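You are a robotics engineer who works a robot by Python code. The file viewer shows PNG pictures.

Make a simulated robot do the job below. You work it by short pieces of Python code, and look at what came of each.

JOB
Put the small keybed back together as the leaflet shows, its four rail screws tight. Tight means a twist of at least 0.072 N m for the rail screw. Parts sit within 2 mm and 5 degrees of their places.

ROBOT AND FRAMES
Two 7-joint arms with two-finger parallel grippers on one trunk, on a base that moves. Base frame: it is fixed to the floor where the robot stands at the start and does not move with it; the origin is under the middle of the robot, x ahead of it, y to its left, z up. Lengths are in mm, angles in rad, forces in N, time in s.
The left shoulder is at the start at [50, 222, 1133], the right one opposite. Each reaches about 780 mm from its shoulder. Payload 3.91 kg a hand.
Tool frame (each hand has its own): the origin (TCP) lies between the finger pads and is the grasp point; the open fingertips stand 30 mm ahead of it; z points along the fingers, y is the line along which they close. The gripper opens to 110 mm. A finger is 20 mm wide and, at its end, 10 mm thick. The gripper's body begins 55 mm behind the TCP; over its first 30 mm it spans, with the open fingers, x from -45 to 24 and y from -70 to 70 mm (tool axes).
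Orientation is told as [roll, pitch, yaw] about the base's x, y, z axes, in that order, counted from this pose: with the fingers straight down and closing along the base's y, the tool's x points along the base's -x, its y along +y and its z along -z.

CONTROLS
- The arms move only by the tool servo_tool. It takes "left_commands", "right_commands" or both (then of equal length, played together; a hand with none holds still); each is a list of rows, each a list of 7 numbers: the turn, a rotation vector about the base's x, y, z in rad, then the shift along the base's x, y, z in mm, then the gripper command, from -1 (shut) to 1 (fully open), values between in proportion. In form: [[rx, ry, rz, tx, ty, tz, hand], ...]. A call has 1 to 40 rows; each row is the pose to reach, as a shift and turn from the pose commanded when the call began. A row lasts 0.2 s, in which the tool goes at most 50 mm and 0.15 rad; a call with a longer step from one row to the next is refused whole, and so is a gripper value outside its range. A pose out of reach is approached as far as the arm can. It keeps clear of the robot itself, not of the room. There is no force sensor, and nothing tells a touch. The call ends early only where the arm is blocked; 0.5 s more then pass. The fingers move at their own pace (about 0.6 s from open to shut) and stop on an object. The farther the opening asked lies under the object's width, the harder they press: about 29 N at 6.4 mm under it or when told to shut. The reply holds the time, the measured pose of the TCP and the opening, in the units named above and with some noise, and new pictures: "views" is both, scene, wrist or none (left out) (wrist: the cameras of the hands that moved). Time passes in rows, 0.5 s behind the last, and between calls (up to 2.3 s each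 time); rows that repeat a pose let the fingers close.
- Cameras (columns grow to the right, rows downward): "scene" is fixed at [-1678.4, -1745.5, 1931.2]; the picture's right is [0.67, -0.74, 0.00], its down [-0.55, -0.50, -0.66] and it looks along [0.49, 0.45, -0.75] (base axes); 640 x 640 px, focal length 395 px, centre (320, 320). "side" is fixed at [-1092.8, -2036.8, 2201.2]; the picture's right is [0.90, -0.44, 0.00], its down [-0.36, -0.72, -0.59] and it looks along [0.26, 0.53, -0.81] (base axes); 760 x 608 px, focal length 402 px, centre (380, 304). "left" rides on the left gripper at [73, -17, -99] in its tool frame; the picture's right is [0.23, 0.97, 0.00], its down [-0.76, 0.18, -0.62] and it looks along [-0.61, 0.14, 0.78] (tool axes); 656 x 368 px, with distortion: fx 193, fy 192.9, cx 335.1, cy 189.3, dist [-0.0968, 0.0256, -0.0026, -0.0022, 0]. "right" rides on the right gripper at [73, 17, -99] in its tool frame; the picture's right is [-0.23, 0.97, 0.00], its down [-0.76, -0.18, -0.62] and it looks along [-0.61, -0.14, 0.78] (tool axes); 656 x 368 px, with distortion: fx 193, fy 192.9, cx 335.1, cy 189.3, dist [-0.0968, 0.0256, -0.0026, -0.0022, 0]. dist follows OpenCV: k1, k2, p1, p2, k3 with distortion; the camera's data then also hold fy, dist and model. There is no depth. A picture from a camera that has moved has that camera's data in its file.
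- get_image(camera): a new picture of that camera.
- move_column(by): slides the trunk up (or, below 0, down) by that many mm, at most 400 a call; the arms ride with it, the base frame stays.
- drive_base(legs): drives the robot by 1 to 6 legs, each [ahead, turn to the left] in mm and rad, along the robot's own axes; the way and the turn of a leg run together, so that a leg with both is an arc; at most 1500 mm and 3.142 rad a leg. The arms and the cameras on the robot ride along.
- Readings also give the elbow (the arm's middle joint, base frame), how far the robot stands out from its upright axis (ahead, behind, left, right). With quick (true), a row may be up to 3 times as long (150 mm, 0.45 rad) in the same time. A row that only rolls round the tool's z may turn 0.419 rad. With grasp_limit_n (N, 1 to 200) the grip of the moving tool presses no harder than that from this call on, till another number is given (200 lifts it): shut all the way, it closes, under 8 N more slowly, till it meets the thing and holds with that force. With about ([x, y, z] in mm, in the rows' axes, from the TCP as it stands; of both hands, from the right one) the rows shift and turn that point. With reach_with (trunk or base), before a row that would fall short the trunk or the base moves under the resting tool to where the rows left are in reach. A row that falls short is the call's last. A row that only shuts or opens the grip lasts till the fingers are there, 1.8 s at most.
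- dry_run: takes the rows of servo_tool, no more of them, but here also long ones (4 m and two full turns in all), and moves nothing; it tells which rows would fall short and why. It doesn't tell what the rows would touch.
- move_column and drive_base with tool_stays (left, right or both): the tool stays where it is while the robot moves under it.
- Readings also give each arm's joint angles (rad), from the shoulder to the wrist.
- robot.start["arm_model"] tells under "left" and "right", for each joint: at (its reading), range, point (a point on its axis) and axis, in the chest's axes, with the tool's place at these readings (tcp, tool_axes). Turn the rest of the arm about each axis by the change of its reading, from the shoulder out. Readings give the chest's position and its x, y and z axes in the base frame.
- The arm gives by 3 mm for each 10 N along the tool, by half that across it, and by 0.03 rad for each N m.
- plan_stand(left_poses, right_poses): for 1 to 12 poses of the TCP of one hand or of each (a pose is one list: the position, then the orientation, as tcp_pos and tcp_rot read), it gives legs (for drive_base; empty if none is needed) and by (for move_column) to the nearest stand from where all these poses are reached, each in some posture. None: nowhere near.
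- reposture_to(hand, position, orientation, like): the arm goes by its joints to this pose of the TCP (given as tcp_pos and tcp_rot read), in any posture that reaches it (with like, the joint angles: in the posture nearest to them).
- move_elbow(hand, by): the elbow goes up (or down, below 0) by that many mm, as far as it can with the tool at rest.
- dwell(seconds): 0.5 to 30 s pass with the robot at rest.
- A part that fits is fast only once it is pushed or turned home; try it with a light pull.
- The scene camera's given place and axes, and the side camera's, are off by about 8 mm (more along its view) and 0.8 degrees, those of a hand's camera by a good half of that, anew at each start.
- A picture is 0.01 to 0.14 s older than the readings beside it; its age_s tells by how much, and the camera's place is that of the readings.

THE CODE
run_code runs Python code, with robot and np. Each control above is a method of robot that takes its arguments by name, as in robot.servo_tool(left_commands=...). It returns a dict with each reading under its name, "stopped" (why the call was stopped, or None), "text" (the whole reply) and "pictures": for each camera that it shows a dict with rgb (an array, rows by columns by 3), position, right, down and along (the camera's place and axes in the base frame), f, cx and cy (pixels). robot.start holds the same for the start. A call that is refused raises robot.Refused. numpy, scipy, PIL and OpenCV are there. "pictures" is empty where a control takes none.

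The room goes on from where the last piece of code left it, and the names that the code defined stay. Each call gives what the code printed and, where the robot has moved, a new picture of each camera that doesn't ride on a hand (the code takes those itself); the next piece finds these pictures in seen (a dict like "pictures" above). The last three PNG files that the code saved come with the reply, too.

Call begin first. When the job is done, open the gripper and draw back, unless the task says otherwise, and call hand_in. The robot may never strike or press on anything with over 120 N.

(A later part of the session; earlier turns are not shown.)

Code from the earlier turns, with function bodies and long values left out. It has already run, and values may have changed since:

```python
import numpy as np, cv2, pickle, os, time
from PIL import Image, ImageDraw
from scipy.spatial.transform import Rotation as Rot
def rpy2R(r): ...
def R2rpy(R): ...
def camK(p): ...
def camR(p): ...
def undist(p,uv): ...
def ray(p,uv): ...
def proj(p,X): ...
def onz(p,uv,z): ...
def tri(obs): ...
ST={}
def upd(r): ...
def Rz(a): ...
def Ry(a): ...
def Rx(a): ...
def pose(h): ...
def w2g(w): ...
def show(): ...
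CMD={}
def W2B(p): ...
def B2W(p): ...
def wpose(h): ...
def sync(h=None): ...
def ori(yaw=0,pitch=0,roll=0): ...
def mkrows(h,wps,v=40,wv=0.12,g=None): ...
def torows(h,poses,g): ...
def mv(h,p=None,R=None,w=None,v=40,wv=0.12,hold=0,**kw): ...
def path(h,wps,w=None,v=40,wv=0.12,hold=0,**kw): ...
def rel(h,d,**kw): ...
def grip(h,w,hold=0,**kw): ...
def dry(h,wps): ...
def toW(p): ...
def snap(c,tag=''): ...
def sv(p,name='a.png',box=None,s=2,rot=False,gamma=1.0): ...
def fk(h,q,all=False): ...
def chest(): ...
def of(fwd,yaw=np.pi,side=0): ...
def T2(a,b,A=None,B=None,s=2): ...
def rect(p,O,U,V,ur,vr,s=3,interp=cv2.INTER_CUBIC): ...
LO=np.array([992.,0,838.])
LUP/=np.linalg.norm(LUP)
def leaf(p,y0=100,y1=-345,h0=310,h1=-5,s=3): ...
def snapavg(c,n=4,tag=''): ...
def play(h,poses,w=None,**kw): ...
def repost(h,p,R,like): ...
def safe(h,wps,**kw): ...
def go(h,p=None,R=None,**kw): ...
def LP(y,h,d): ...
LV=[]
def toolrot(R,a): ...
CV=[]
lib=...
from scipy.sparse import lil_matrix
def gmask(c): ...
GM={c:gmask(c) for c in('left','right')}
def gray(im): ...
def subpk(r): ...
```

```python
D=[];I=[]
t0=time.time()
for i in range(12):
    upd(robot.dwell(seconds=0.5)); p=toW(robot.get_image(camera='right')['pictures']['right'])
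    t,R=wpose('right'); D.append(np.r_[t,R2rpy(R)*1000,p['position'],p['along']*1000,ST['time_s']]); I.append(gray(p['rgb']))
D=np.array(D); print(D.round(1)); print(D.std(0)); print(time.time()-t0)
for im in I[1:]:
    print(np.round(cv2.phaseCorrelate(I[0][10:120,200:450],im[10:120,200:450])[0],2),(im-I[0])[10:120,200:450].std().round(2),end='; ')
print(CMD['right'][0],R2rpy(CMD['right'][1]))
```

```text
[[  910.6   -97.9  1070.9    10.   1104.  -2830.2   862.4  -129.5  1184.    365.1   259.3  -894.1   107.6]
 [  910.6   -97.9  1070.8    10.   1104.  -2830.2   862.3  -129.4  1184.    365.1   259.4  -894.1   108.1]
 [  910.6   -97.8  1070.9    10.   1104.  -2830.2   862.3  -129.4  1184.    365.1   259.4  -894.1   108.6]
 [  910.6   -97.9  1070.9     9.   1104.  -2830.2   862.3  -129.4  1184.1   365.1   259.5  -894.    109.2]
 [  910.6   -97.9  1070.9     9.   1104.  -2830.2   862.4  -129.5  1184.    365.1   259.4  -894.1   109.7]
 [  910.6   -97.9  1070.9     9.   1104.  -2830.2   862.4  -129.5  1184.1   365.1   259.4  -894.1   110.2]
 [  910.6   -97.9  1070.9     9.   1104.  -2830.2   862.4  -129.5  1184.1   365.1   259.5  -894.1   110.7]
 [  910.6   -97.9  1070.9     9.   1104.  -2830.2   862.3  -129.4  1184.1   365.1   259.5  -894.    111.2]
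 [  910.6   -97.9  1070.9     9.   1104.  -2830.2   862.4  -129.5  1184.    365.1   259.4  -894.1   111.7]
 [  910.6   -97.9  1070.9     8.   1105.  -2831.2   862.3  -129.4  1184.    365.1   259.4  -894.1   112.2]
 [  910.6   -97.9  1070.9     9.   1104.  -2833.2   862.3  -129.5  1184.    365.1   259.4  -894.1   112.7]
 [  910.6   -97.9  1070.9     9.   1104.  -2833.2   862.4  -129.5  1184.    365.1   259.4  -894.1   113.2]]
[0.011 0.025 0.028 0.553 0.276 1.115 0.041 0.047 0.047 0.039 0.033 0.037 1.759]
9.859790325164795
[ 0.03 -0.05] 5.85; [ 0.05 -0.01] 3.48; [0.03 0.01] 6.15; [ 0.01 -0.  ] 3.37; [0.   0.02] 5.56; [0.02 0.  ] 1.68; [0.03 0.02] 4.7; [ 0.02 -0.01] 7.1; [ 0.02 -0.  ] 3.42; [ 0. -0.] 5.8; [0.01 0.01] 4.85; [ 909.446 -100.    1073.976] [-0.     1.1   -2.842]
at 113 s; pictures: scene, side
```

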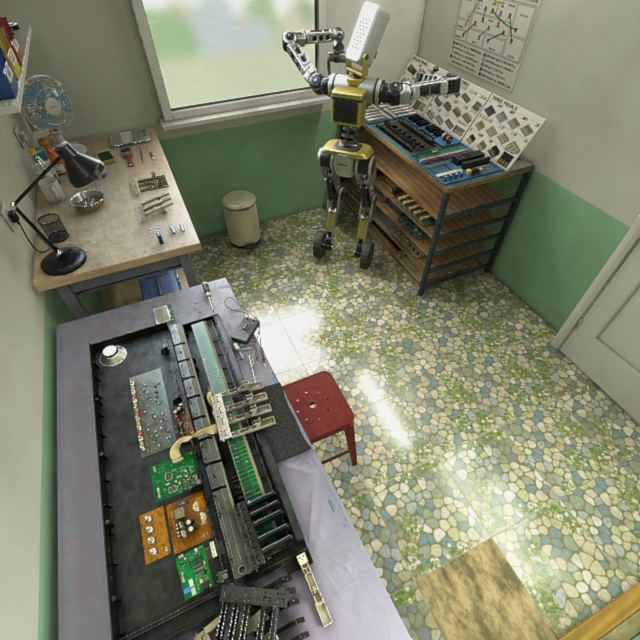

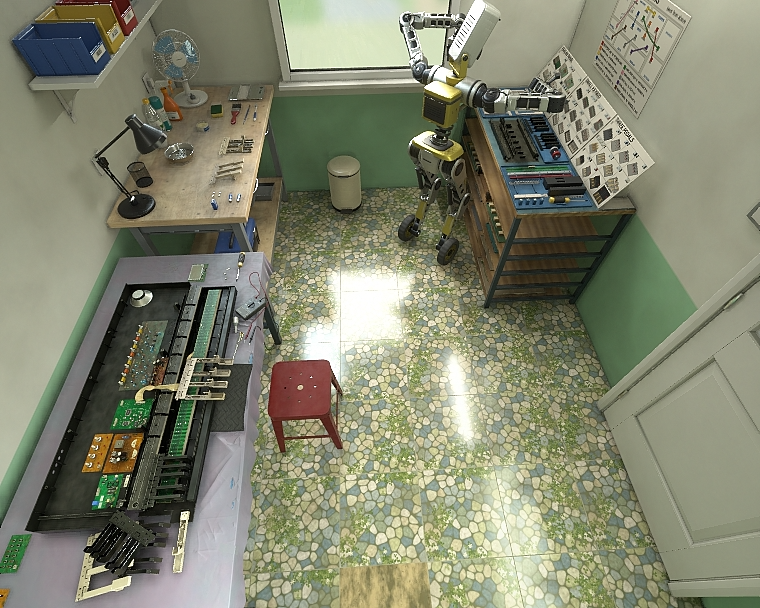

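```python
lib=r'''
NOMT={'right':np.array([73.,17,-99]),'left':np.array([73.,-17,-99])}
NOMR={}
def orth(M):
    u,s,vt=np.linalg.svd(M); return u@vt
def nominal(c,views):
    NOMR[c]=orth(np.mean([camR(p)@p['tcp'][1] for p in views],0))   # cam<-tool
    NOMT[c]=np.mean([p['tcp'][1].T@(p['position']-p['tcp'][0]) for p in views],0)
def toolest(p):
    """fused tool pose from tcp reading and the camera reading"""
    c=p['cam']; p0=p.get('raw',p)
    R2=orth(camR(p0).T@NOMR[c]); R=orth(R2+p['tcp'][1])
    t2=p0['position']-R@NOMT[c]
    return (t2+p['tcp'][0])/2,R
MOUNT={'left':np.zeros(6),'right':np.zeros(6)}
def mount(c,m=None):
    m=MOUNT[c] if m is None else m
    return NOMT[c]+m[3:6], NOMR[c]@Rot.from_rotvec(m[:3]).as_matrix().T
def camfrom(p,t,R,m=None):
    mt,mR=mount(p['cam'],m); q=dict(p); q['raw']=p.get('raw',{k:p[k] for k in('position','right','down','along')})
    q['position']=t+R@mt; C=mR@R.T; q['right'],q['down'],q['along']=C; q['tool']=(t,R)
    return q
def cal(p): return camfrom(p,*toolest(p))
def matchplane(views,O,U,V,ur,vr,s=2.5,half=11,srch=8,nref=None,minc=0.8):
    ims=[];ms=[];sc=[]
    for p in views:
        ims.append(cv2.GaussianBlur(gray(rect(p,O,U,V,ur,vr,s)),(0,0),1.2))
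        q=dict(p);q['rgb']=GM[p['cam']]; ms.append(rect(q,O,U,V,ur,vr,s,cv2.INTER_NEAREST)>0)
    def X(uv): return np.asarray(O)+(ur[0]+uv[0]/s)*np.asarray(U)+(vr[0]+uv[1]/s)*np.asarray(V)
    def res(p,x):
        J=np.array([proj(p,x+np.asarray(U))-proj(p,x),proj(p,x+np.asarray(V))-proj(p,x)])
        return np.linalg.svd(J)[1][1] if np.isfinite(J).all() else 0
    h=int(half*s);S=int(srch*s)
    ok=[cv2.erode(m.astype(np.uint8),np.ones((2*(h+S//2)+1,)*2,np.uint8),borderValue=0)>0 for m in ms]
    pts=[]
    for im,o in zip(ims,ok):
        c=cv2.goodFeaturesToTrack(im,200,0.05,h,mask=o.astype(np.uint8),blockSize=h)
        if c is None: continue
        for x in c[:,0].astype(int):
            if all(np.abs(x-y).max()>h*1.3 for y in pts): pts.append(x)
    tracks=[]
    for x in pts:
        if min(x)<h+S or x[0]>=ims[0].shape[1]-h-S or x[1]>=ims[0].shape[0]-h-S: continue
        vis=[(res(p,X(x)),i) for i,p in enumerate(views) if ok[i][x[1],x[0]]]
        vis=[v for v in vis if v[0]>0.4]
        if len(vis)<3: continue
        ref=max(vis)[1]; T=ims[ref][x[1]-h:x[1]+h+1,x[0]-h:x[0]+h+1]
        e=np.linalg.eigvalsh(np.cov(np.array([g.ravel() for g in np.gradient(T)])))
        if e[0]<2: continue
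        tr=[]
        for _,i in vis:
            r=cv2.matchTemplate(ims[i][x[1]-h-S:x[1]+h+S+1,x[0]-h-S:x[0]+h+S+1],T,cv2.TM_CCOEFF_NORMED)
            k=subpk(r)
            if k is None or k[1]<minc: continue
            tr.append((i,proj(views[i],X(x+k[0]-S))))
        if len(tr)>=3: tracks.append((X(x),tr))
    return tracks
def BA(views,tracks,cams=('right',),sp=0.6,sr=0.0012,sig=0.25,verbose=True,intr=False):
    nv=len(views);nt=len(tracks); T0=[toolest(p) for p in views]
    vi=np.array([i for X,tr in tracks for i,uv in tr]);ti=np.array([j for j,(X,tr) in enumerate(tracks) for _ in tr]);uv=np.array([uv for X,tr in tracks for i,uv in tr])
    nc=10*len(cams)
    x0=np.r_[np.concatenate([np.r_[MOUNT[c],0,0,0,0] for c in cams]) if cams else [],np.zeros(6*nv),np.ravel([X for X,tr in tracks])]
    def build(x):
        out=[]
        for i,p in enumerate(views):
            d=x[nc+6*i:nc+6*i+6]; c=p['cam']
            m=x[10*cams.index(c):][:10] if c in cams else None
            q=camfrom(p,T0[i][0]+d[3:],Rot.from_rotvec(d[:3]).as_matrix()@T0[i][1],m)
            if m is not None and intr: q['f']=p['f']+m[6];q['fy']=p['fy']+m[7];q['cx']=p['cx']+m[8];q['cy']=p['cy']+m[9]
            out.append(q)
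        return out
    def f(x):
        vs=build(x);X=x[nc+6*nv:].reshape(-1,3); r=np.zeros_like(uv)
        for i in range(nv):
            k=vi==i
            if k.any(): r[k]=proj(vs[i],X[ti[k]])-uv[k]
        r=r/sig; r=r/np.sqrt(np.sqrt(1+(r**2).sum(1,keepdims=True)/4))
        d=x[nc:nc+6*nv].reshape(-1,6)/np.array([sr]*3+[sp]*3)
        return np.r_[r.ravel(),d.ravel(),(x[:nc].reshape(-1,10)/np.array([.02]*3+[8]*3+[3]*4)).ravel()]
    n=len(uv); J=lil_matrix((2*n+6*nv+nc,len(x0)),dtype=int)
    for k in range(n):
        c=views[vi[k]]['cam']
        if c in cams: J[2*k:2*k+2,10*cams.index(c):10*cams.index(c)+10]=1
        J[2*k:2*k+2,nc+6*vi[k]:nc+6*vi[k]+6]=1; J[2*k:2*k+2,nc+6*nv+3*ti[k]:nc+6*nv+3*ti[k]+3]=1
    for k in range(6*nv): J[2*n+k,nc+k]=1
    for k in range(nc): J[2*n+6*nv+k,k]=1
    from scipy.optimize._numdiff import approx_derivative,group_columns
    import scipy.sparse.linalg as sl, scipy.sparse as spm
    J=J.tocsc(); gr=group_columns(J); x=x0.copy()
    for it in range(12):
        r=f(x); A=approx_derivative(f,x,method='2-point',abs_step=1e-6,f0=r,sparsity=(J,gr)).tocsc()
        H=(A.T@A+1e-6*spm.eye(len(x))).tocsc(); dx=-sl.spsolve(H,A.T@r); x=x+dx
        if np.abs(dx).max()<2e-3: break
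    r=f(x); vs=build(x)
    if verbose:
        print('obs',n,'rms px',np.sqrt(np.mean(r[:2*n]**2))*sig,'pose dev',x[nc:nc+6*nv].reshape(-1,6).std(0)*[1000,1000,1000,1,1,1])
        if nc:
            E=np.zeros((len(x),nc));E[:nc]=np.eye(nc); C=sl.splu(H).solve(E)[:nc]
            print('mount',x[:nc].reshape(-1,10)*([1000]*3+[1]*7),'\n sd',np.sqrt(np.diag(C)).reshape(-1,10)*([1000]*3+[1]*7))
    return x[:nc].reshape(-1,10),vs,x[nc+6*nv:].reshape(-1,3)
'''
open('lib8.py','w').write(lib); exec(lib)
RV=LV+CV
nominal('right',RV); print(NOMT,NOMR)
t0=time.time()
tr=matchplane([cal(p) for p in RV],LO,[0,-1,0],-LUP,(-130,400),(-310,0))
print(len(tr),time.time()-t0)
m,vs,X=BA(RV,tr); print(time.time()-t0)
```

```text
{'right': array([ 73.905,  16.229, -99.35 ]), 'left': array([ 73., -17., -99.])} {'right': array([[-0.227,  0.974,  0.   ],
       [-0.762, -0.177, -0.623],
       [-0.607, -0.142,  0.782]])}
161 19.399254322052002
obs 1483 rms px 0.3789295532698189 pose dev [1.155 0.634 0.839 0.498 0.33  0.439]
mount [[-0.046 -0.352 -8.579 -4.493 -0.716  5.772  0.     0.     0.     0.   ]] 
 sd [[0.549 0.718 1.103 0.224 0.202 0.694 3.    3.    3.    3.   ]]
21.14851140975952
at 113 s; pictures: none, as the robot has not moved
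```

```python
MOUNT['right']=m[0,:6].copy()
def fitplane(X):
    k=np.ones(len(X),bool)
    for i in range(4):
        c=X[k].mean(0); n=np.linalg.svd(X[k]-c)[2][2]; d=(X-c)@n; k=np.abs(d)<max(0.5,2.5*d[k].std())
    return c,n*np.sign(n[2]),d[k].std(),k.sum()
c,n,s_,k=fitplane(X[X[:,1]>-330]); print(c,n,s_,k)
U_=np.cross(n,[0,0,1.]);U_/=np.linalg.norm(U_); U_*=-np.sign(U_[1]); V_=np.cross(U_,n); V_*=-np.sign(V_[2]); O_=LO-n*((LO-c)@n); print(U_,V_,O_)
tr=matchplane(vs,O_,U_,V_,(-130,400),(-310,0),srch=3,half=9,minc=0.88)
m,vs,X=BA(RV,tr)
m2,vs2,X2=BA(RV,tr,intr=True)
print(fitplane(X[X[:,1]>-330]),fitplane(X2[X2[:,1]>-330]))
for p,q in zip(RV,vs):
    t,R=q['tool']; print((t-p['tcp'][0]).round(1),(t-(p['position']-R@NOMT['right'])).round(1),(t-p['cmd'][0]).round(1),(1000*Rot.from_matrix(R@p['tcp'][1].T).as_rotvec()).round(1),(1000*Rot.from_matrix(R@(camR(p).T@NOMR['right']).T).as_rotvec()).round(1),(1000*Rot.from_matrix(R@p['cmd'][1].T).as_rotvec()).round(1))
```

```text
[1067.196 -109.362  948.679] [-0.861 -0.005  0.508] 0.6811827670142521 133
[ 0.006 -1.    -0.   ] [-0.508 -0.003 -0.861] [998.85    0.039 833.956]
obs 2444 rms px 0.06333102785462481 pose dev [0.775 0.664 0.656 0.515 0.333 0.46 ]
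mount [[-0.08  -1.126 -9.725 -5.198 -0.877  5.903  0.     0.     0.     0.   ]] 
 sd [[0.368 0.414 1.036 0.188 0.179 0.683 3.    3.    3.    3.   ]]
obs 2444 rms px 0.048899168177116745 pose dev [0.606 0.378 0.664 0.52  0.332 0.456]
mount [[-0.195  0.574 -9.011 -5.224 -1.246  6.046  0.044 -0.14  -0.438 -0.348]] 
 sd [[0.391 0.685 1.039 0.215 0.185 0.725 0.121 0.104 0.054 0.212]]
(array([1070.571, -111.022,  955.583]), array([-0.866, -0.006,  0.5  ]), np.float64(0.058307022031638685), np.int64(201)) (array([1070.632, -110.954,  955.551]), array([-0.866, -0.005,  0.5  ]), np.float64(0.05202881117259019), np.int64(201))
[-0.4 -0.2  0.4] [ 0.5 -0.6  0.1] [ 0.5  0.5 -1.5] [ 0.6  0.3 -2.8] [ 1.   0.7 -0.4] [-2.8 -0.8  7.6]
[-0.2  0.8 -0.4] [ 0.3  0.  -0.7] [ 0.8  1.  -1.2] [-1.  -0.1  0.9] [-0.7 -0.   1. ] [-1.  -3.1  1.3]
[1.2 0.7 0.3] [-0.   0.3  1.4] [ 0.5 -0.1 -0.1] [-1.4 -0.1  0.5] [-1.6  0.1 -0.2] [-1.4 -3.1  0.9]
[-0.4  0.4 -0.2] [-1.6 -0.1 -0.3] [ 0.6 -0.   0.3] [-0.6  0.3  0.8] [ 0.5 -0.3  0.4] [-0.6 -2.7  2.3]
[ 0.6 -0.1 -0.6] [-0.3 -0.7  0.5] [-0.4 -1.2 -1.7] [-0.3 -1.   0. ] [-0.6 -0.6  0.1] [-6.1 -2.   1.3]
[-0.4 -0.1 -0.5] [-0.2 -0.4 -0.3] [ 1.9  1.1 -1.5] [-0.3 -0.4  0.2] [-0.3 -0.3 -1. ] [-5.5 -2.4  0.3]
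[ 0.8 -0.3 -0.1] [ 0.9 -0.2 -0.3] [ 1.9  1.8 -1.8] [ 0.2 -0.3  0.7] [ 0.5  0.1 -0.1] [-5.  -1.3 -0.2]
[-1.2  0.5  0.4] [ 1.2 -0.5 -0.8] [ 0.4  1.  -2.6] [0.8 1.  0.2] [ 1.7 -0.3  1.8] [-5.  -0.1  0.5]
[ 0.8  0.1 -0.9] [-1.2 -0.9  0.9] [ 1.   0.3 -0.9] [ 1.8 -0.3  1.2] [-0.2  0.   0.2] [-5.9 -1.3  2.7]
[-0.9  0.3  0.8] [-0.4  0.8 -1. ] [ 1.6  0.8 -1.3] [1.  0.3 0.3] [-1.3  0.1  0. ] [-6.  -0.7  4.6]
[ 1.1 -0.9  1. ] [-0.2  0.3  0.6] [ 1.1  0.2 -0.6] [ 0.5 -0.4  0. ] [ 0.5 -0.1  0.2] [-6.5 -1.5  4.3]
[-0.2  0.4  0.2] [-0.2  0.2 -0.3] [ 0.6 -0.9  0.2] [ 0.2 -1.1 -0.1] [ 1.2 -0.  -0.7] [-5.4 -1.1  5.5]
[-1.3  0.   1.1] [-0.2 -0.1  0.6] [ 1.2  0.4 -1.3] [ 0.1 -0.3  0.1] [-0.1 -0.1 -0.4] [-4.9  2.7  4.3]
[-1.2  0.2  1. ] [ 1.1 -0.7  0.6] [ 1.7  0.4 -1.2] [-0.6  1.6  0. ] [-0.1  0.2 -0.3] [-4.6  4.5  5.5]
[0.5 0.9 0.2] [ 0.1 -1.1  0.1] [ 1.1  1.6 -1.9] [ 2.1  0.3 -0. ] [1.8 0.7 1.9] [-3.3  4.4  5.5]
[-0.5  0.7 -0.5] [-0.2 -0.1  0.1] [ 1.2  0.2 -1.5] [ 0.2  1.3 -0.1] [-1.1  1.5 -0.6] [-4.4  1.7  2.1]
[-0.4  0.4 -0.3] [-0.3 -0.1 -0. ] [ 1.4  0.6 -1.8] [-0.  -0.  -0.7] [ 0.3 -0.2 -0.7] [-7.2 -0.7  2.8]
[ 0.9 -0.4  0.2] [ 0.8  0.2 -0.1] [ 1.8  0.2 -1. ] [ 0.3 -0.2  0.5] [ 0.1 -0.   1.1] [-7.4  3.5  2.6]
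[ 0.1 -0.1  0.5] [-0.3 -0.8 -0.4] [ 1.9  1.  -1.2] [-0.9  0.6 -0.4] [-1.8 -0.6 -0.4] [-4.  -2.7  5.3]
[ 1.8 -0.2  0.1] [ 0.2 -0.6 -1. ] [ 2.1  0.8 -0.4] [-2.3 -1.7  0.6] [-0.7  0.5 -0.1] [-4.1 -2.4  7.3]
[ 0.1  1.3 -0.8] [-0.5 -0.5 -1.1] [ 1.1  1.3 -0.9] [ 0.1  2.5 -1.2] [-0.6  1.3 -1.2] [-3.7  2.8  9.6]
[0.3 1.3 0.7] [-0.1 -0.5 -1. ] [1.5 1.9 0.5] [0.  0.2 0.7] [-0.3 -0.   0.1] [-6.2  3.5  2.9]
[ 1.5 -0.1 -0.4] [ 0.  -0.8  0.7] [ 1.3  0.8 -0.7] [-0.5 -1.9 -0.1] [ 0.7 -1.1 -0.5] [-0.  -6.3  4.3]
[-0.3  0.7 -1.2] [ 0.2 -0.1 -0.2] [ 0.8  1.  -0.5] [-0.4 -0.5 -0.8] [0.6 0.2 0.6] [-3.6  1.4  4.2]
[-0.3  1.1  0.4] [ 0.2 -0.2 -0.1] [ 0.8 -0.6 -2.8] [ 0.2  0.3 -1. ] [ 1.1 -1.3 -1. ] [-3.8 -4.7  0.9]
[-0.7 -0.2  1.4] [-0.8 -0.2 -1.1] [ 0.2  1.9 -1.4] [ 0.9 -0.7  1. ] [-0.4 -0.5 -0.2] [-2.2 -5.9  3.5]
at 113 s; pictures: none, as the robot has not moved
```

```python
lib=r'''
def camfrom(p,t,R,m=None):
    mt,mR=mount(p['cam'],m); q=dict(p); q['raw']=p.get('raw',{k:p[k] for k in('position','right','down','along')})
    q['position']=t+R@mt; C=mR@R.T; q['right'],q['down'],q['along']=C; q['tool']=(t,R); q['cx']=334.65;q['cy']=188.85
    return q
def top(p,z,xr,yr,s=3,interp=cv2.INTER_CUBIC):
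    """top view: up=+x, left=+y. xr=(xmin,xmax), yr=(ymin,ymax)"""
    return rect(p,[0,0,z],[0,-1,0],[-1,0,0],(-yr[1],-yr[0]),(-xr[1],-xr[0]),s,interp)
def grid(im,xr,yr,s,step=20,gamma=1.0,lines=False):
    if gamma!=1: im=(255*(im/255.)**gamma).astype(np.uint8)
    im=np.ascontiguousarray(im).copy()
    for x in np.arange(np.ceil(xr[0]/step)*step,xr[1],step):
        r=int(round((xr[1]-x)*s)); cv2.line(im,(0,r),(8,r),(255,255,0),1); cv2.putText(im,'%g'%x,(10,r+4),0,0.38,(255,255,0),1,cv2.LINE_AA)
        for y in np.arange(np.ceil(yr[0]/step)*step,yr[1],step):
            c=int(round((yr[1]-y)*s)); cv2.circle(im,(c,r),1,(0,255,255),-1)
    for y in np.arange(np.ceil(yr[0]/step)*step,yr[1],step):
        c=int(round((yr[1]-y)*s)); cv2.line(im,(c,0),(c,8),(255,255,0),1); cv2.putText(im,'%g'%y,(c-14,20),0,0.38,(255,255,0),1,cv2.LINE_AA)
    return im
def topg(p,z,xr,yr,s=3,step=20,gamma=1.0): return grid(top(p,z,xr,yr,s),xr,yr,s,step,gamma)
def sav(im,name='a.png'): Image.fromarray(np.ascontiguousarray(im)).save(name)
'''
open('lib9.py','w').write(lib); exec(lib)
MOUNT['right']=m2[0,:6].copy()
m,vs,X=BA(RV,tr); MOUNT['right']=m[0,:6].copy(); LEAFX=X; LEAFV=vs; LEAFTR=tr
SV=[]
go('right',[850,-150,1040],of(0.5),v=30)
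for x,y,fw in [(900,-280,0.4),(900,-140,0.4),(900,0,0.4),(900,130,0.5),(760,130,0.35),(740,0,0.3),(740,-140,0.3),(740,-280,0.3)]:
    try:
        go('right',[x,y,990],of(fw),v=35,hold=1); SV.append(snap('right','survey')); print(ST['right_joint angles'])
    except RuntimeError: print('skip',x,y)
show()
sav(np.vstack([np.hstack([p['rgb'][:270] for p in SV[i:i+2]]) for i in range(0,len(SV)-1,2)]))
```

```text
obs 2444 rms px 0.04996589606813159 pose dev [0.61  0.407 0.663 0.516 0.329 0.459]
mount [[-0.111  0.28  -9.06  -5.035 -1.209  6.225  0.     0.     0.     0.   ]] 
 sd [[0.367 0.413 1.035 0.187 0.179 0.683 3.    3.    3.    3.   ]]
[2.019, 1.667, -1.998, 1.976, -1.963, 1.422, 1.114]
[1.995, 1.169, -2.108, 1.801, -1.847, 1.332, 1.442]
[1.836, 0.709, -2.005, 1.414, -1.735, 1.312, 1.51]
[1.71, 0.216, -1.991, 0.784, -1.689, 1.29, 1.401]
[1.794, 0.271, -1.929, 1.278, -1.625, 1.419, 1.782]
[1.904, 0.679, -1.976, 1.887, -1.667, 1.426, 1.967]
[2.025, 1.185, -2.066, 2.314, -1.785, 1.499, 1.892]
right hand would fall short: row 4 (row 4: joint 4 at its end (1 is at the shoulder); short by 13.0 mm and 0.0 rad; the last pose is in reach with the trunk moved by -50.0 mm; with reach_with the robot looks for a place from which the rows are in reach)
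skip 740 -280
left W pos [ 386.   213.5 1150.1] rpy [ 0.003  0.098 -2.354] w 109.8 q [2.506, 0.913, -2.054, 2.056, -1.047, 1.541, 1.016] elb [  89.  249. 1321.]
right W pos [ 740.6 -140.1  989.6] rpy [ 0.001  0.301 -3.135] w 110.0 q [2.025, 1.185, -2.066, 2.314, -1.785, 1.499, 1.892] elb [ 745. -421. 1217.]
t 124.4 base [175.9, -283.6, 0.373] chestW [ 280.3 -190.3 1167.3] out [448.0, 293.0, 516.0, 557.0] trunk [-409.0, 74.0]
at 124 s; pictures: scene, side, a.png
```

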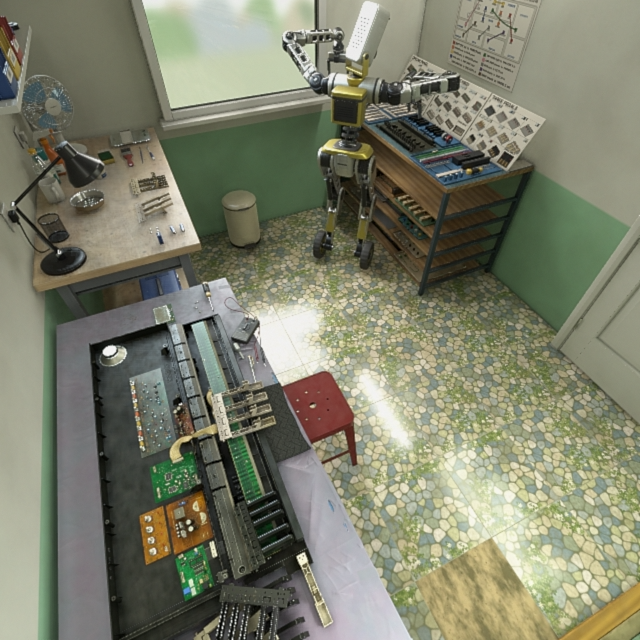

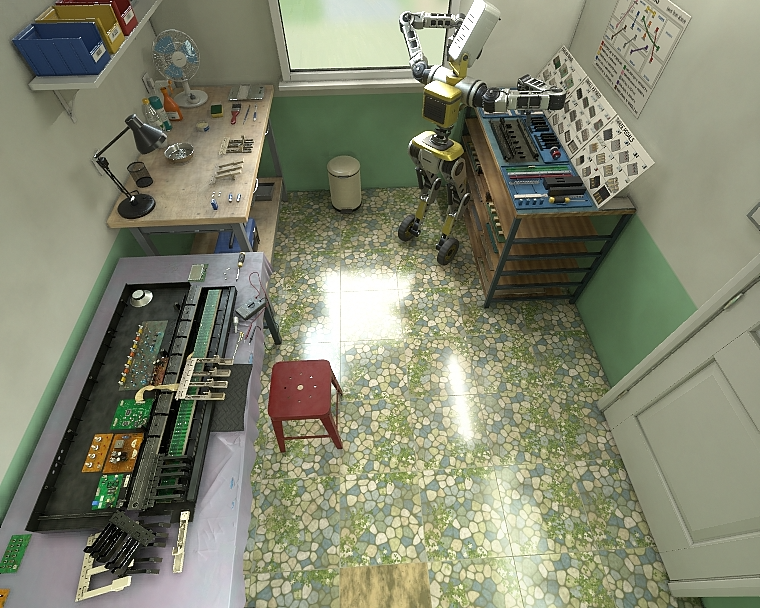

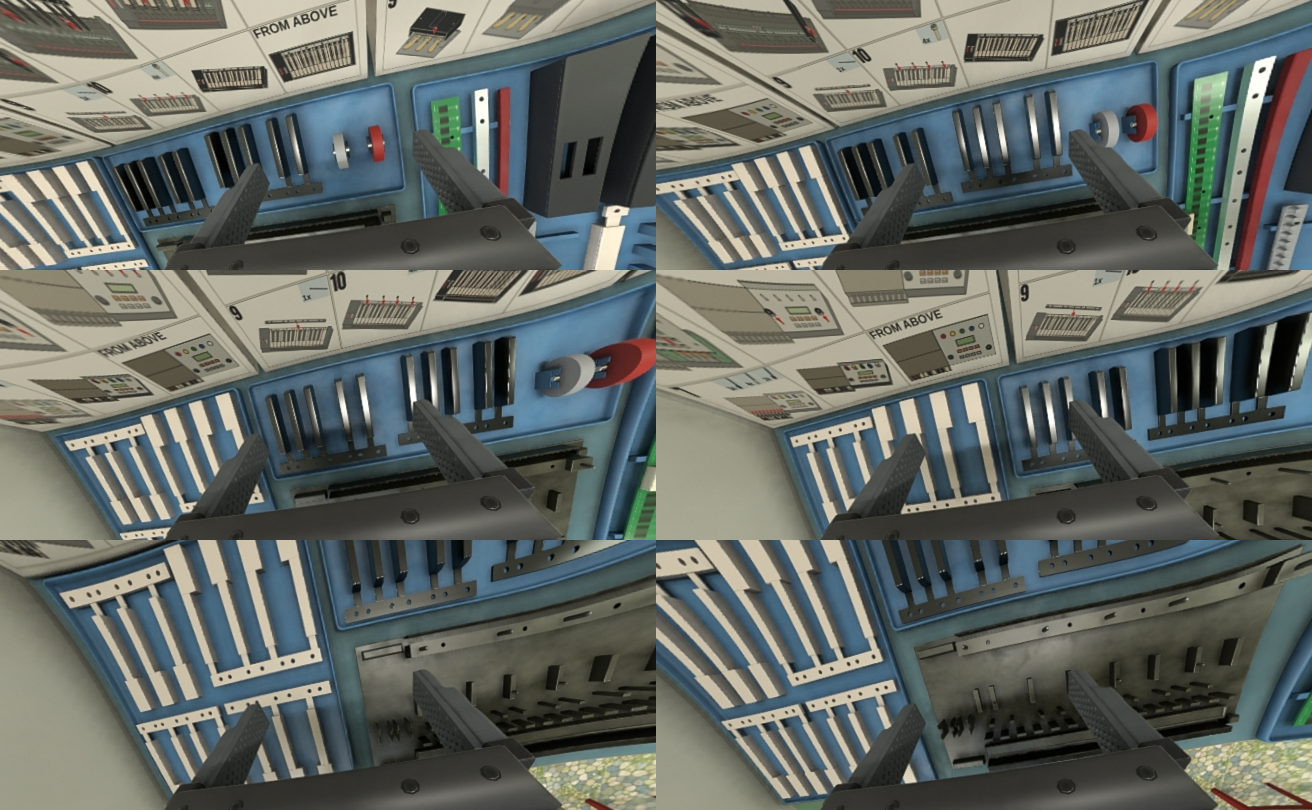

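```python
CS=[cal(p) for p in SV]
sav(topg(CS[6],840,(580,850),(-360,120),3,gamma=0.7),'a.png')
sav(topg(CS[1],840,(800,1000),(-400,120),3,gamma=0.7),'b.png')
sav(topg(CS[4],850,(580,1000),(60,480),3),'c.png')
```

```text
at 124 s; pictures: a.png, b.png, c.png
```

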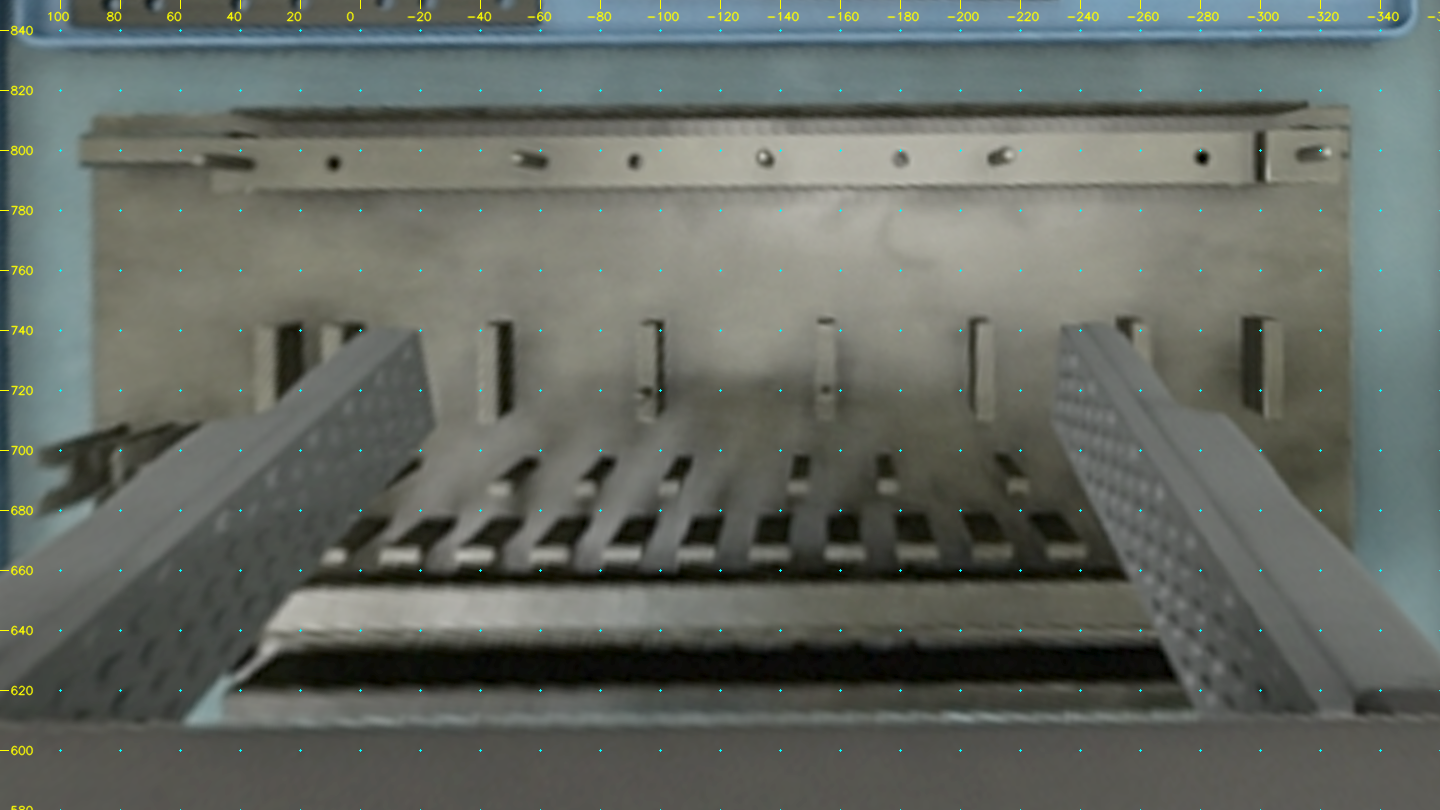

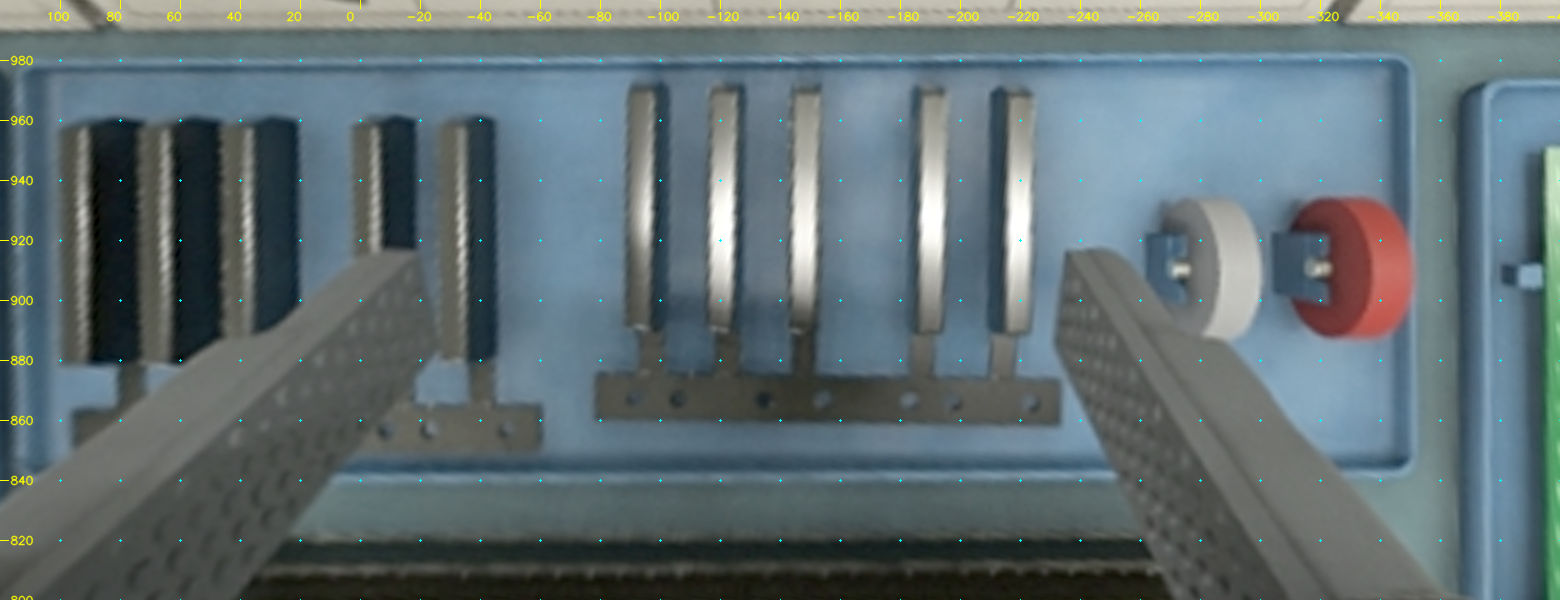

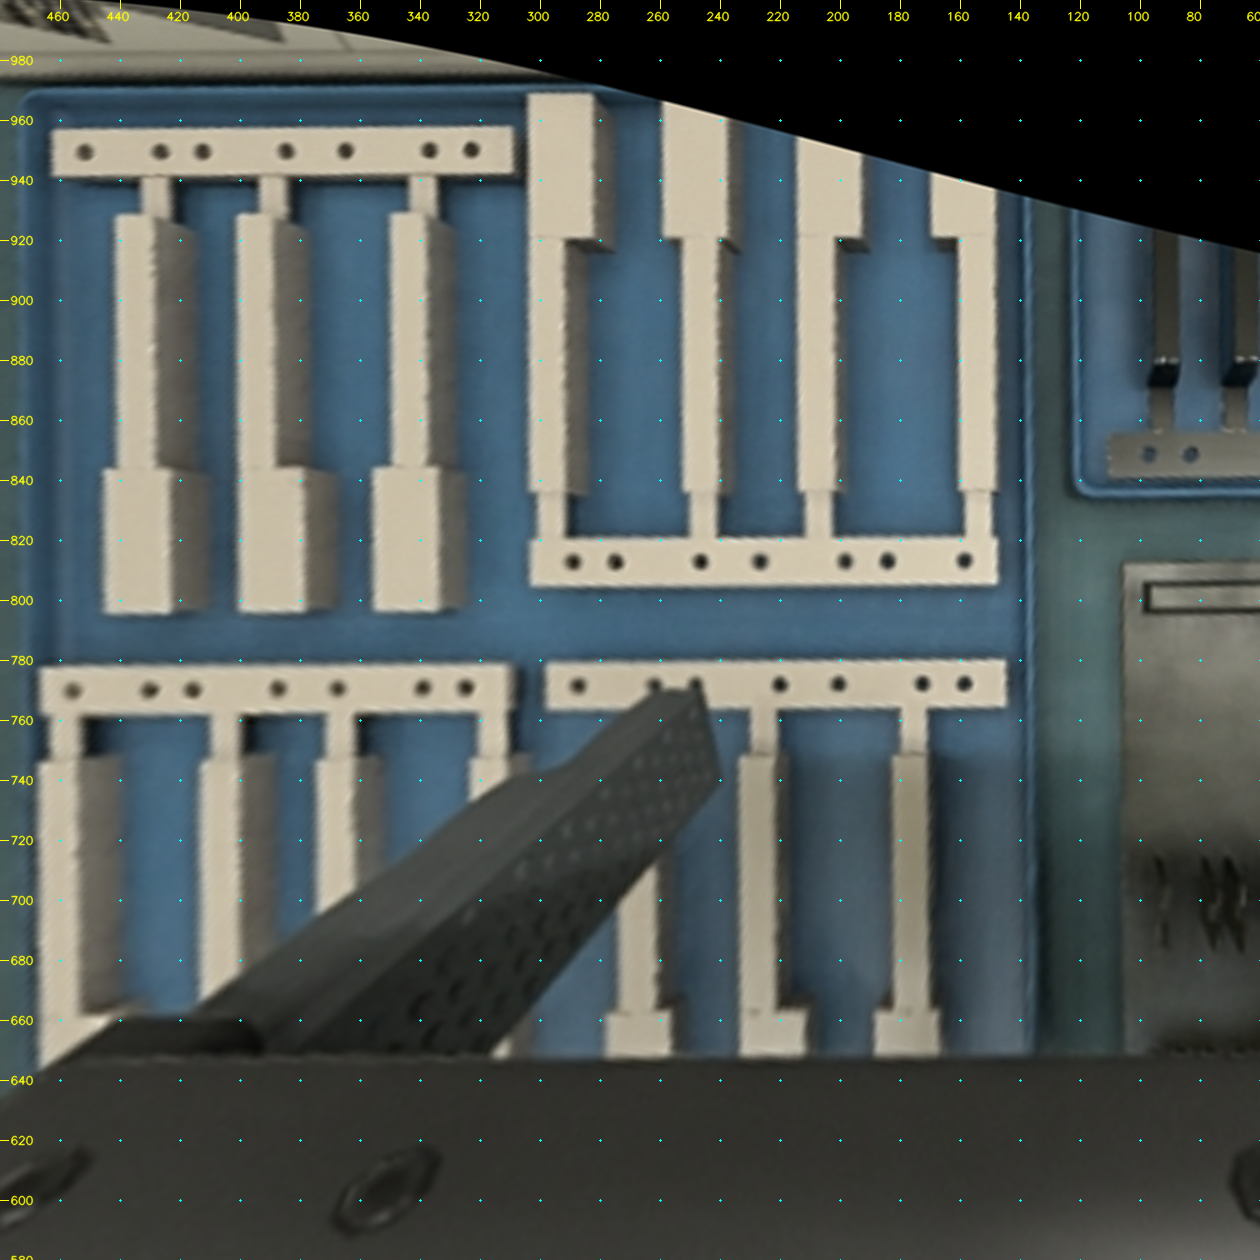

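```python
lib=r'''
def visible(p,X):
    uv=proj(p,X); uv=np.nan_to_num(uv,nan=-1).round().astype(int).reshape(-1,2)
    ok=(uv[:,0]>=0)&(uv[:,0]<656)&(uv[:,1]>=0)&(uv[:,1]<368)
    if not ok.all(): return False
    return bool((p.get('mask',GM[p['cam']])[uv[:,1],uv[:,0]]>0).all())
def G(p):
    if 'g' not in p: p['g']=gray(p['rgb'])
    return p['g']
def patch(p,X,half,s=2.5,U=(0,-1,0),V=(-1,0,0)):
    n=int(half*s); u=np.arange(-n,n+1)/s
    P=np.asarray(X,float)+u[None,:,None]*np.asarray(U,float)+u[:,None,None]*np.asarray(V,float)
    uv=np.nan_to_num(proj(p,P),nan=-100).clip(-1000,2000).astype(np.float32)
    return cv2.remap(G(p),uv[...,0],uv[...,1],cv2.INTER_CUBIC)
def box(X,h): return np.asarray(X)+np.array([[h,h,0],[h,-h,0],[-h,h,0],[-h,-h,0],[0,0,0]])
def ncc(a,b):
    a=a-a.mean();b=b-b.mean(); return float((a*b).sum()/np.sqrt((a*a).sum()*(b*b).sum()+1e-6))
def zsweep(ref,xy,z0,views,zr=(815,885),half=6,dz=0.5):
    uv=proj(ref,[xy[0],xy[1],z0]); zs=np.arange(zr[0],zr[1],dz); X0=np.array([xy[0],xy[1],z0])
    vs=[v for v in views if v['id']!=ref['id'] and visible(v,box(X0,half+4))]
    if not vs: return None
    sc=[]
    for z in zs:
        X=onz(ref,uv,z); a=patch(ref,X,half,1.5); sc.append(np.mean([ncc(a,patch(v,X,half,1.5)) for v in vs]))
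    i=int(np.argmax(sc)); return onz(ref,uv,zs[i]).round(1),round(sc[i],2),len(vs)
'''
open('lib10.py','w').write(lib); exec(lib)
for nm,r,xy,z in [('screw hole',6,(796,9),840),('screw hole',6,(796,-91),840),('plate corner',6,(811,89),840),('guide top',6,(666,-88),840),('tray corner',1,(845,-348),840),('black spine',1,(867,-135),840),('black top',1,(970,-148),840),('white spine',4,(813,246),850),('white top',4,(921,246),850),('white spine3',4,(950,385),850),('white top3',4,(797,345),850),('wheel',1,(910,-345),840)]:
    print(nm,zsweep(CS[r],xy,z,CS))
```

```text
screw hole (array([795.3,   1.7, 851.5]), np.float64(0.89), 2)
screw hole (array([795.2, -94. , 852. ]), np.float64(0.91), 2)
plate corner (array([813.8, 110.7, 817. ]), np.float64(0.69), 2)
guide top (array([671.2, -91.1, 852. ]), np.float64(0.84), 1)
tray corner (array([ 843.1, -352.4,  834. ]), np.float64(0.92), 2)
black spine (array([ 864.7, -134.2,  830. ]), np.float64(0.55), 2)
black top (array([ 969. , -148.2,  846.5]), np.float64(0.2), 3)
white spine (array([814.1, 254.2, 834.5]), np.float64(0.87), 3)
white top (array([929.1, 254.4, 834. ]), np.float64(0.82), 4)
white spine3 (array([962.1, 406.1, 830.5]), np.float64(0.68), 3)
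white top3 (array([797.1, 357. , 837. ]), np.float64(0.95), 3)
wheel (array([ 910.7, -337.8,  850. ]), np.float64(0.4), 2)
at 124 s; pictures: none, as the robot has not moved
```

```python
CH=[]
def scan(h,lst,out,tag='',v=35):
    for p,R in lst:
        try:
            go(h,p,R,v=v,wv=0.14,hold=1); out.append(snap(h,tag))
        except RuntimeError as e:
            print('skip',p,e)
            if 'stopped' in str(e): raise
scan('right',[([790,-180,930],of(0.15)),([790,-90,930],of(0.15)),([790,0,930],of(0.15)),([790,70,930],of(0.15)),([715,70,930],of(0.15)),([715,0,930],of(0.15)),([715,-90,930],of(0.1)),([650,-50,930],of(0.1)),([650,50,930],of(0.1)),
 ([720,50,935],Rz(0.9)@of(0.5)),([720,60,935],Rz(1.5)@of(0.7)),([700,30,935],Rz(0.3)@of(0.7))],CH,'chassis')
show()
C=[cal(p) for p in CH]
sav(topg(C[2],852,(740,830),(-100,110),6,10,gamma=0.7),'a.png')
sav(topg(C[4],852,(650,760),(-40,130),8,10,gamma=0.7),'b.png')
sv(C[10],'c.png',box=(100,0,560,260),s=3,gamma=0.7)
```

```text
left W pos [ 385.9  213.9 1150. ] rpy [ 0.003  0.098 -2.354] w 109.8 q [2.508, 0.911, -2.053, 2.053, -1.045, 1.545, 1.016] elb [  87.  247. 1320.]
right W pos [699.   29.8 934.1] rpy [-0.001  0.701 -2.838] w 110.0 q [1.557, 0.546, -1.871, 2.061, -2.353, 1.639, 2.08] elb [ 757. -224. 1159.]
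t 139.8 base [175.9, -283.6, 0.373] chestW [ 280.6 -190.3 1167.1] out [505.0, 293.0, 516.0, 425.0] trunk [-409.0, 74.0]
at 140 s; pictures: scene, side, a.png, b.png, c.png
```

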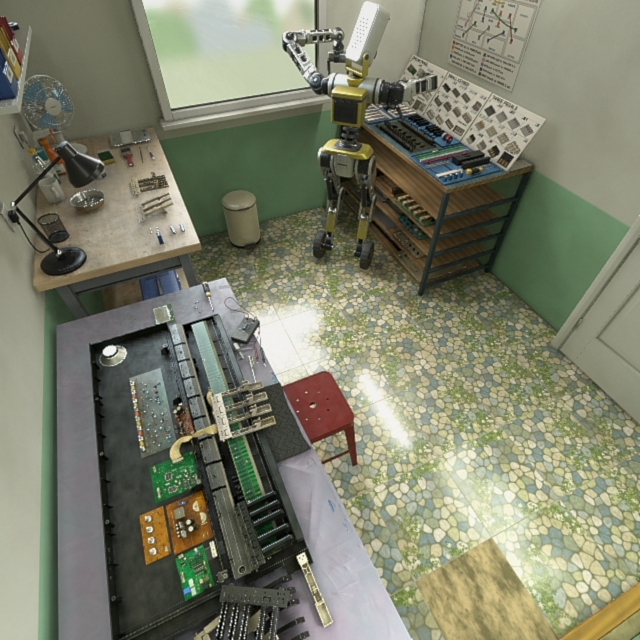

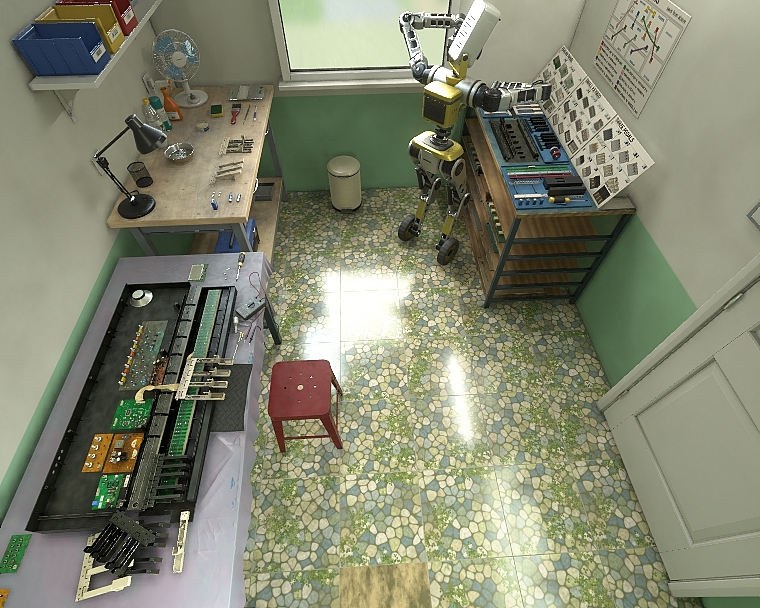

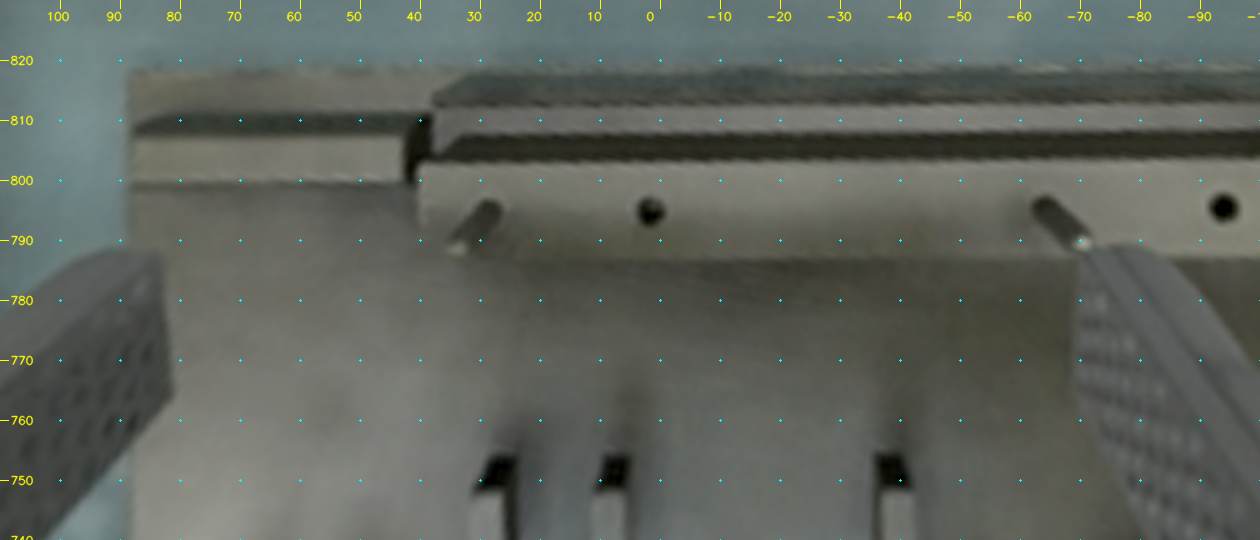

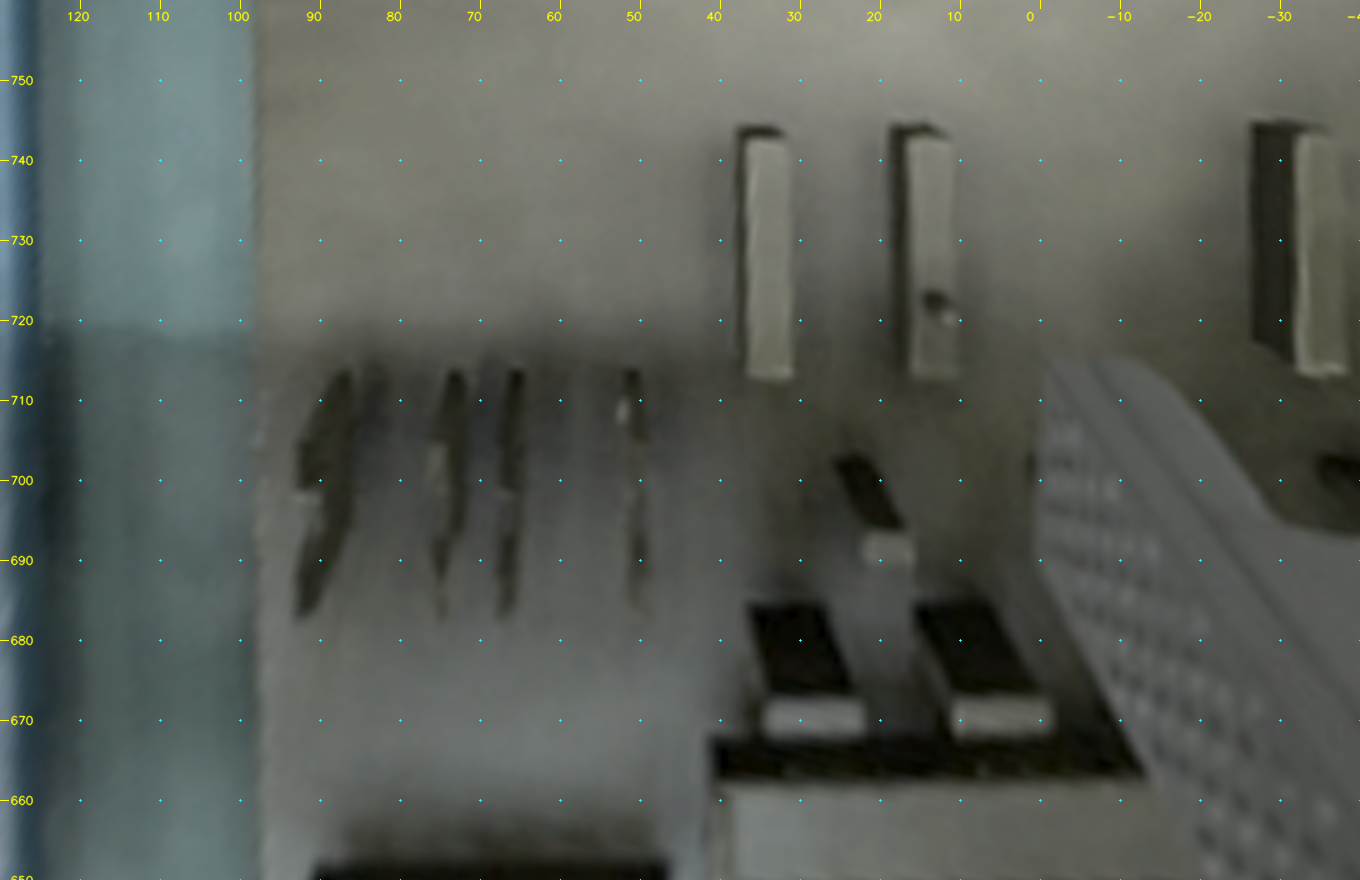

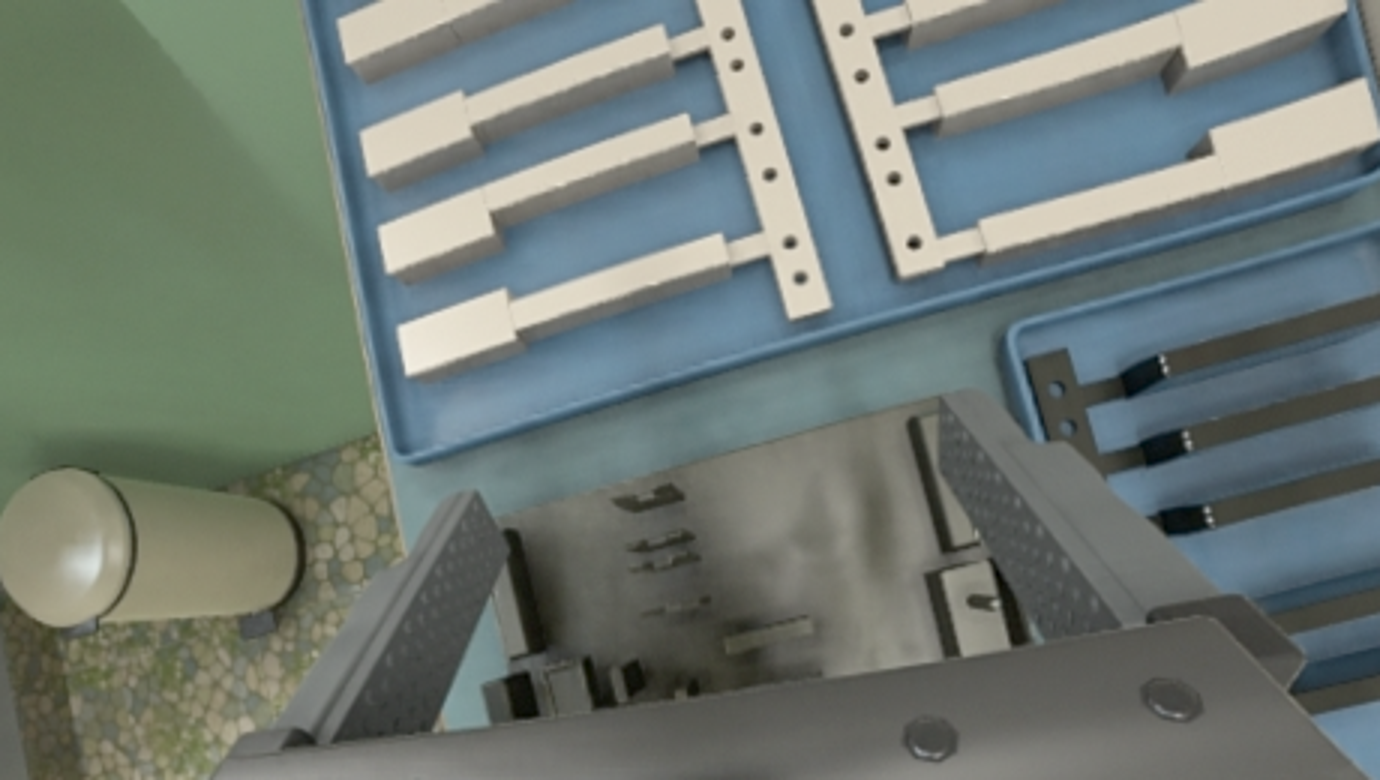

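```python
BT=[]
scan('right',[([720,150,935],of(0.3)),([680,200,935],of(0.35)),([800,160,935],of(0.35)),([880,130,935],of(0.45)),([900,40,925],of(0.25)),([900,-40,925],of(0.25)),([900,-150,925],of(0.25)),([900,-230,935],of(0.25)),([900,-300,935],of(0.2)),([900,-250,940],Rz(-0.9)@of(0.6)),([890,-330,940],Rz(0.6)@of(0.6))],BT,'back')
show()
B=[cal(p) for p in BT]
sav(topg(B[6],830,(840,990),(-250,-60),6,10,gamma=0.7),'a.png')
sav(topg(B[8],850,(860,960),(-370,-230),8,10,gamma=0.8),'b.png')
sv(B[-2],'c.png',box=(100,0,560,260),s=3,gamma=0.8)
```

```text
left W pos [ 385.9  213.6 1150. ] rpy [ 0.003  0.098 -2.354] w 109.8 q [2.513, 0.908, -2.047, 2.044, -1.037, 1.555, 1.011] elb [  91.  245. 1315.]
right W pos [ 892.4 -330.5  937.8] rpy [ 0.01   0.603 -2.534] w 110.0 q [1.314, 1.974, -1.639, 2.021, -1.833, 0.675, 0.358] elb [ 605. -579. 1186.]
t 154.2 base [175.9, -283.6, 0.373] chestW [ 280.  -189.5 1163.1] out [448.0, 293.0, 515.0, 601.0] trunk [-409.0, 74.0]
at 154 s; pictures: scene, side, a.png, b.png, c.png
```

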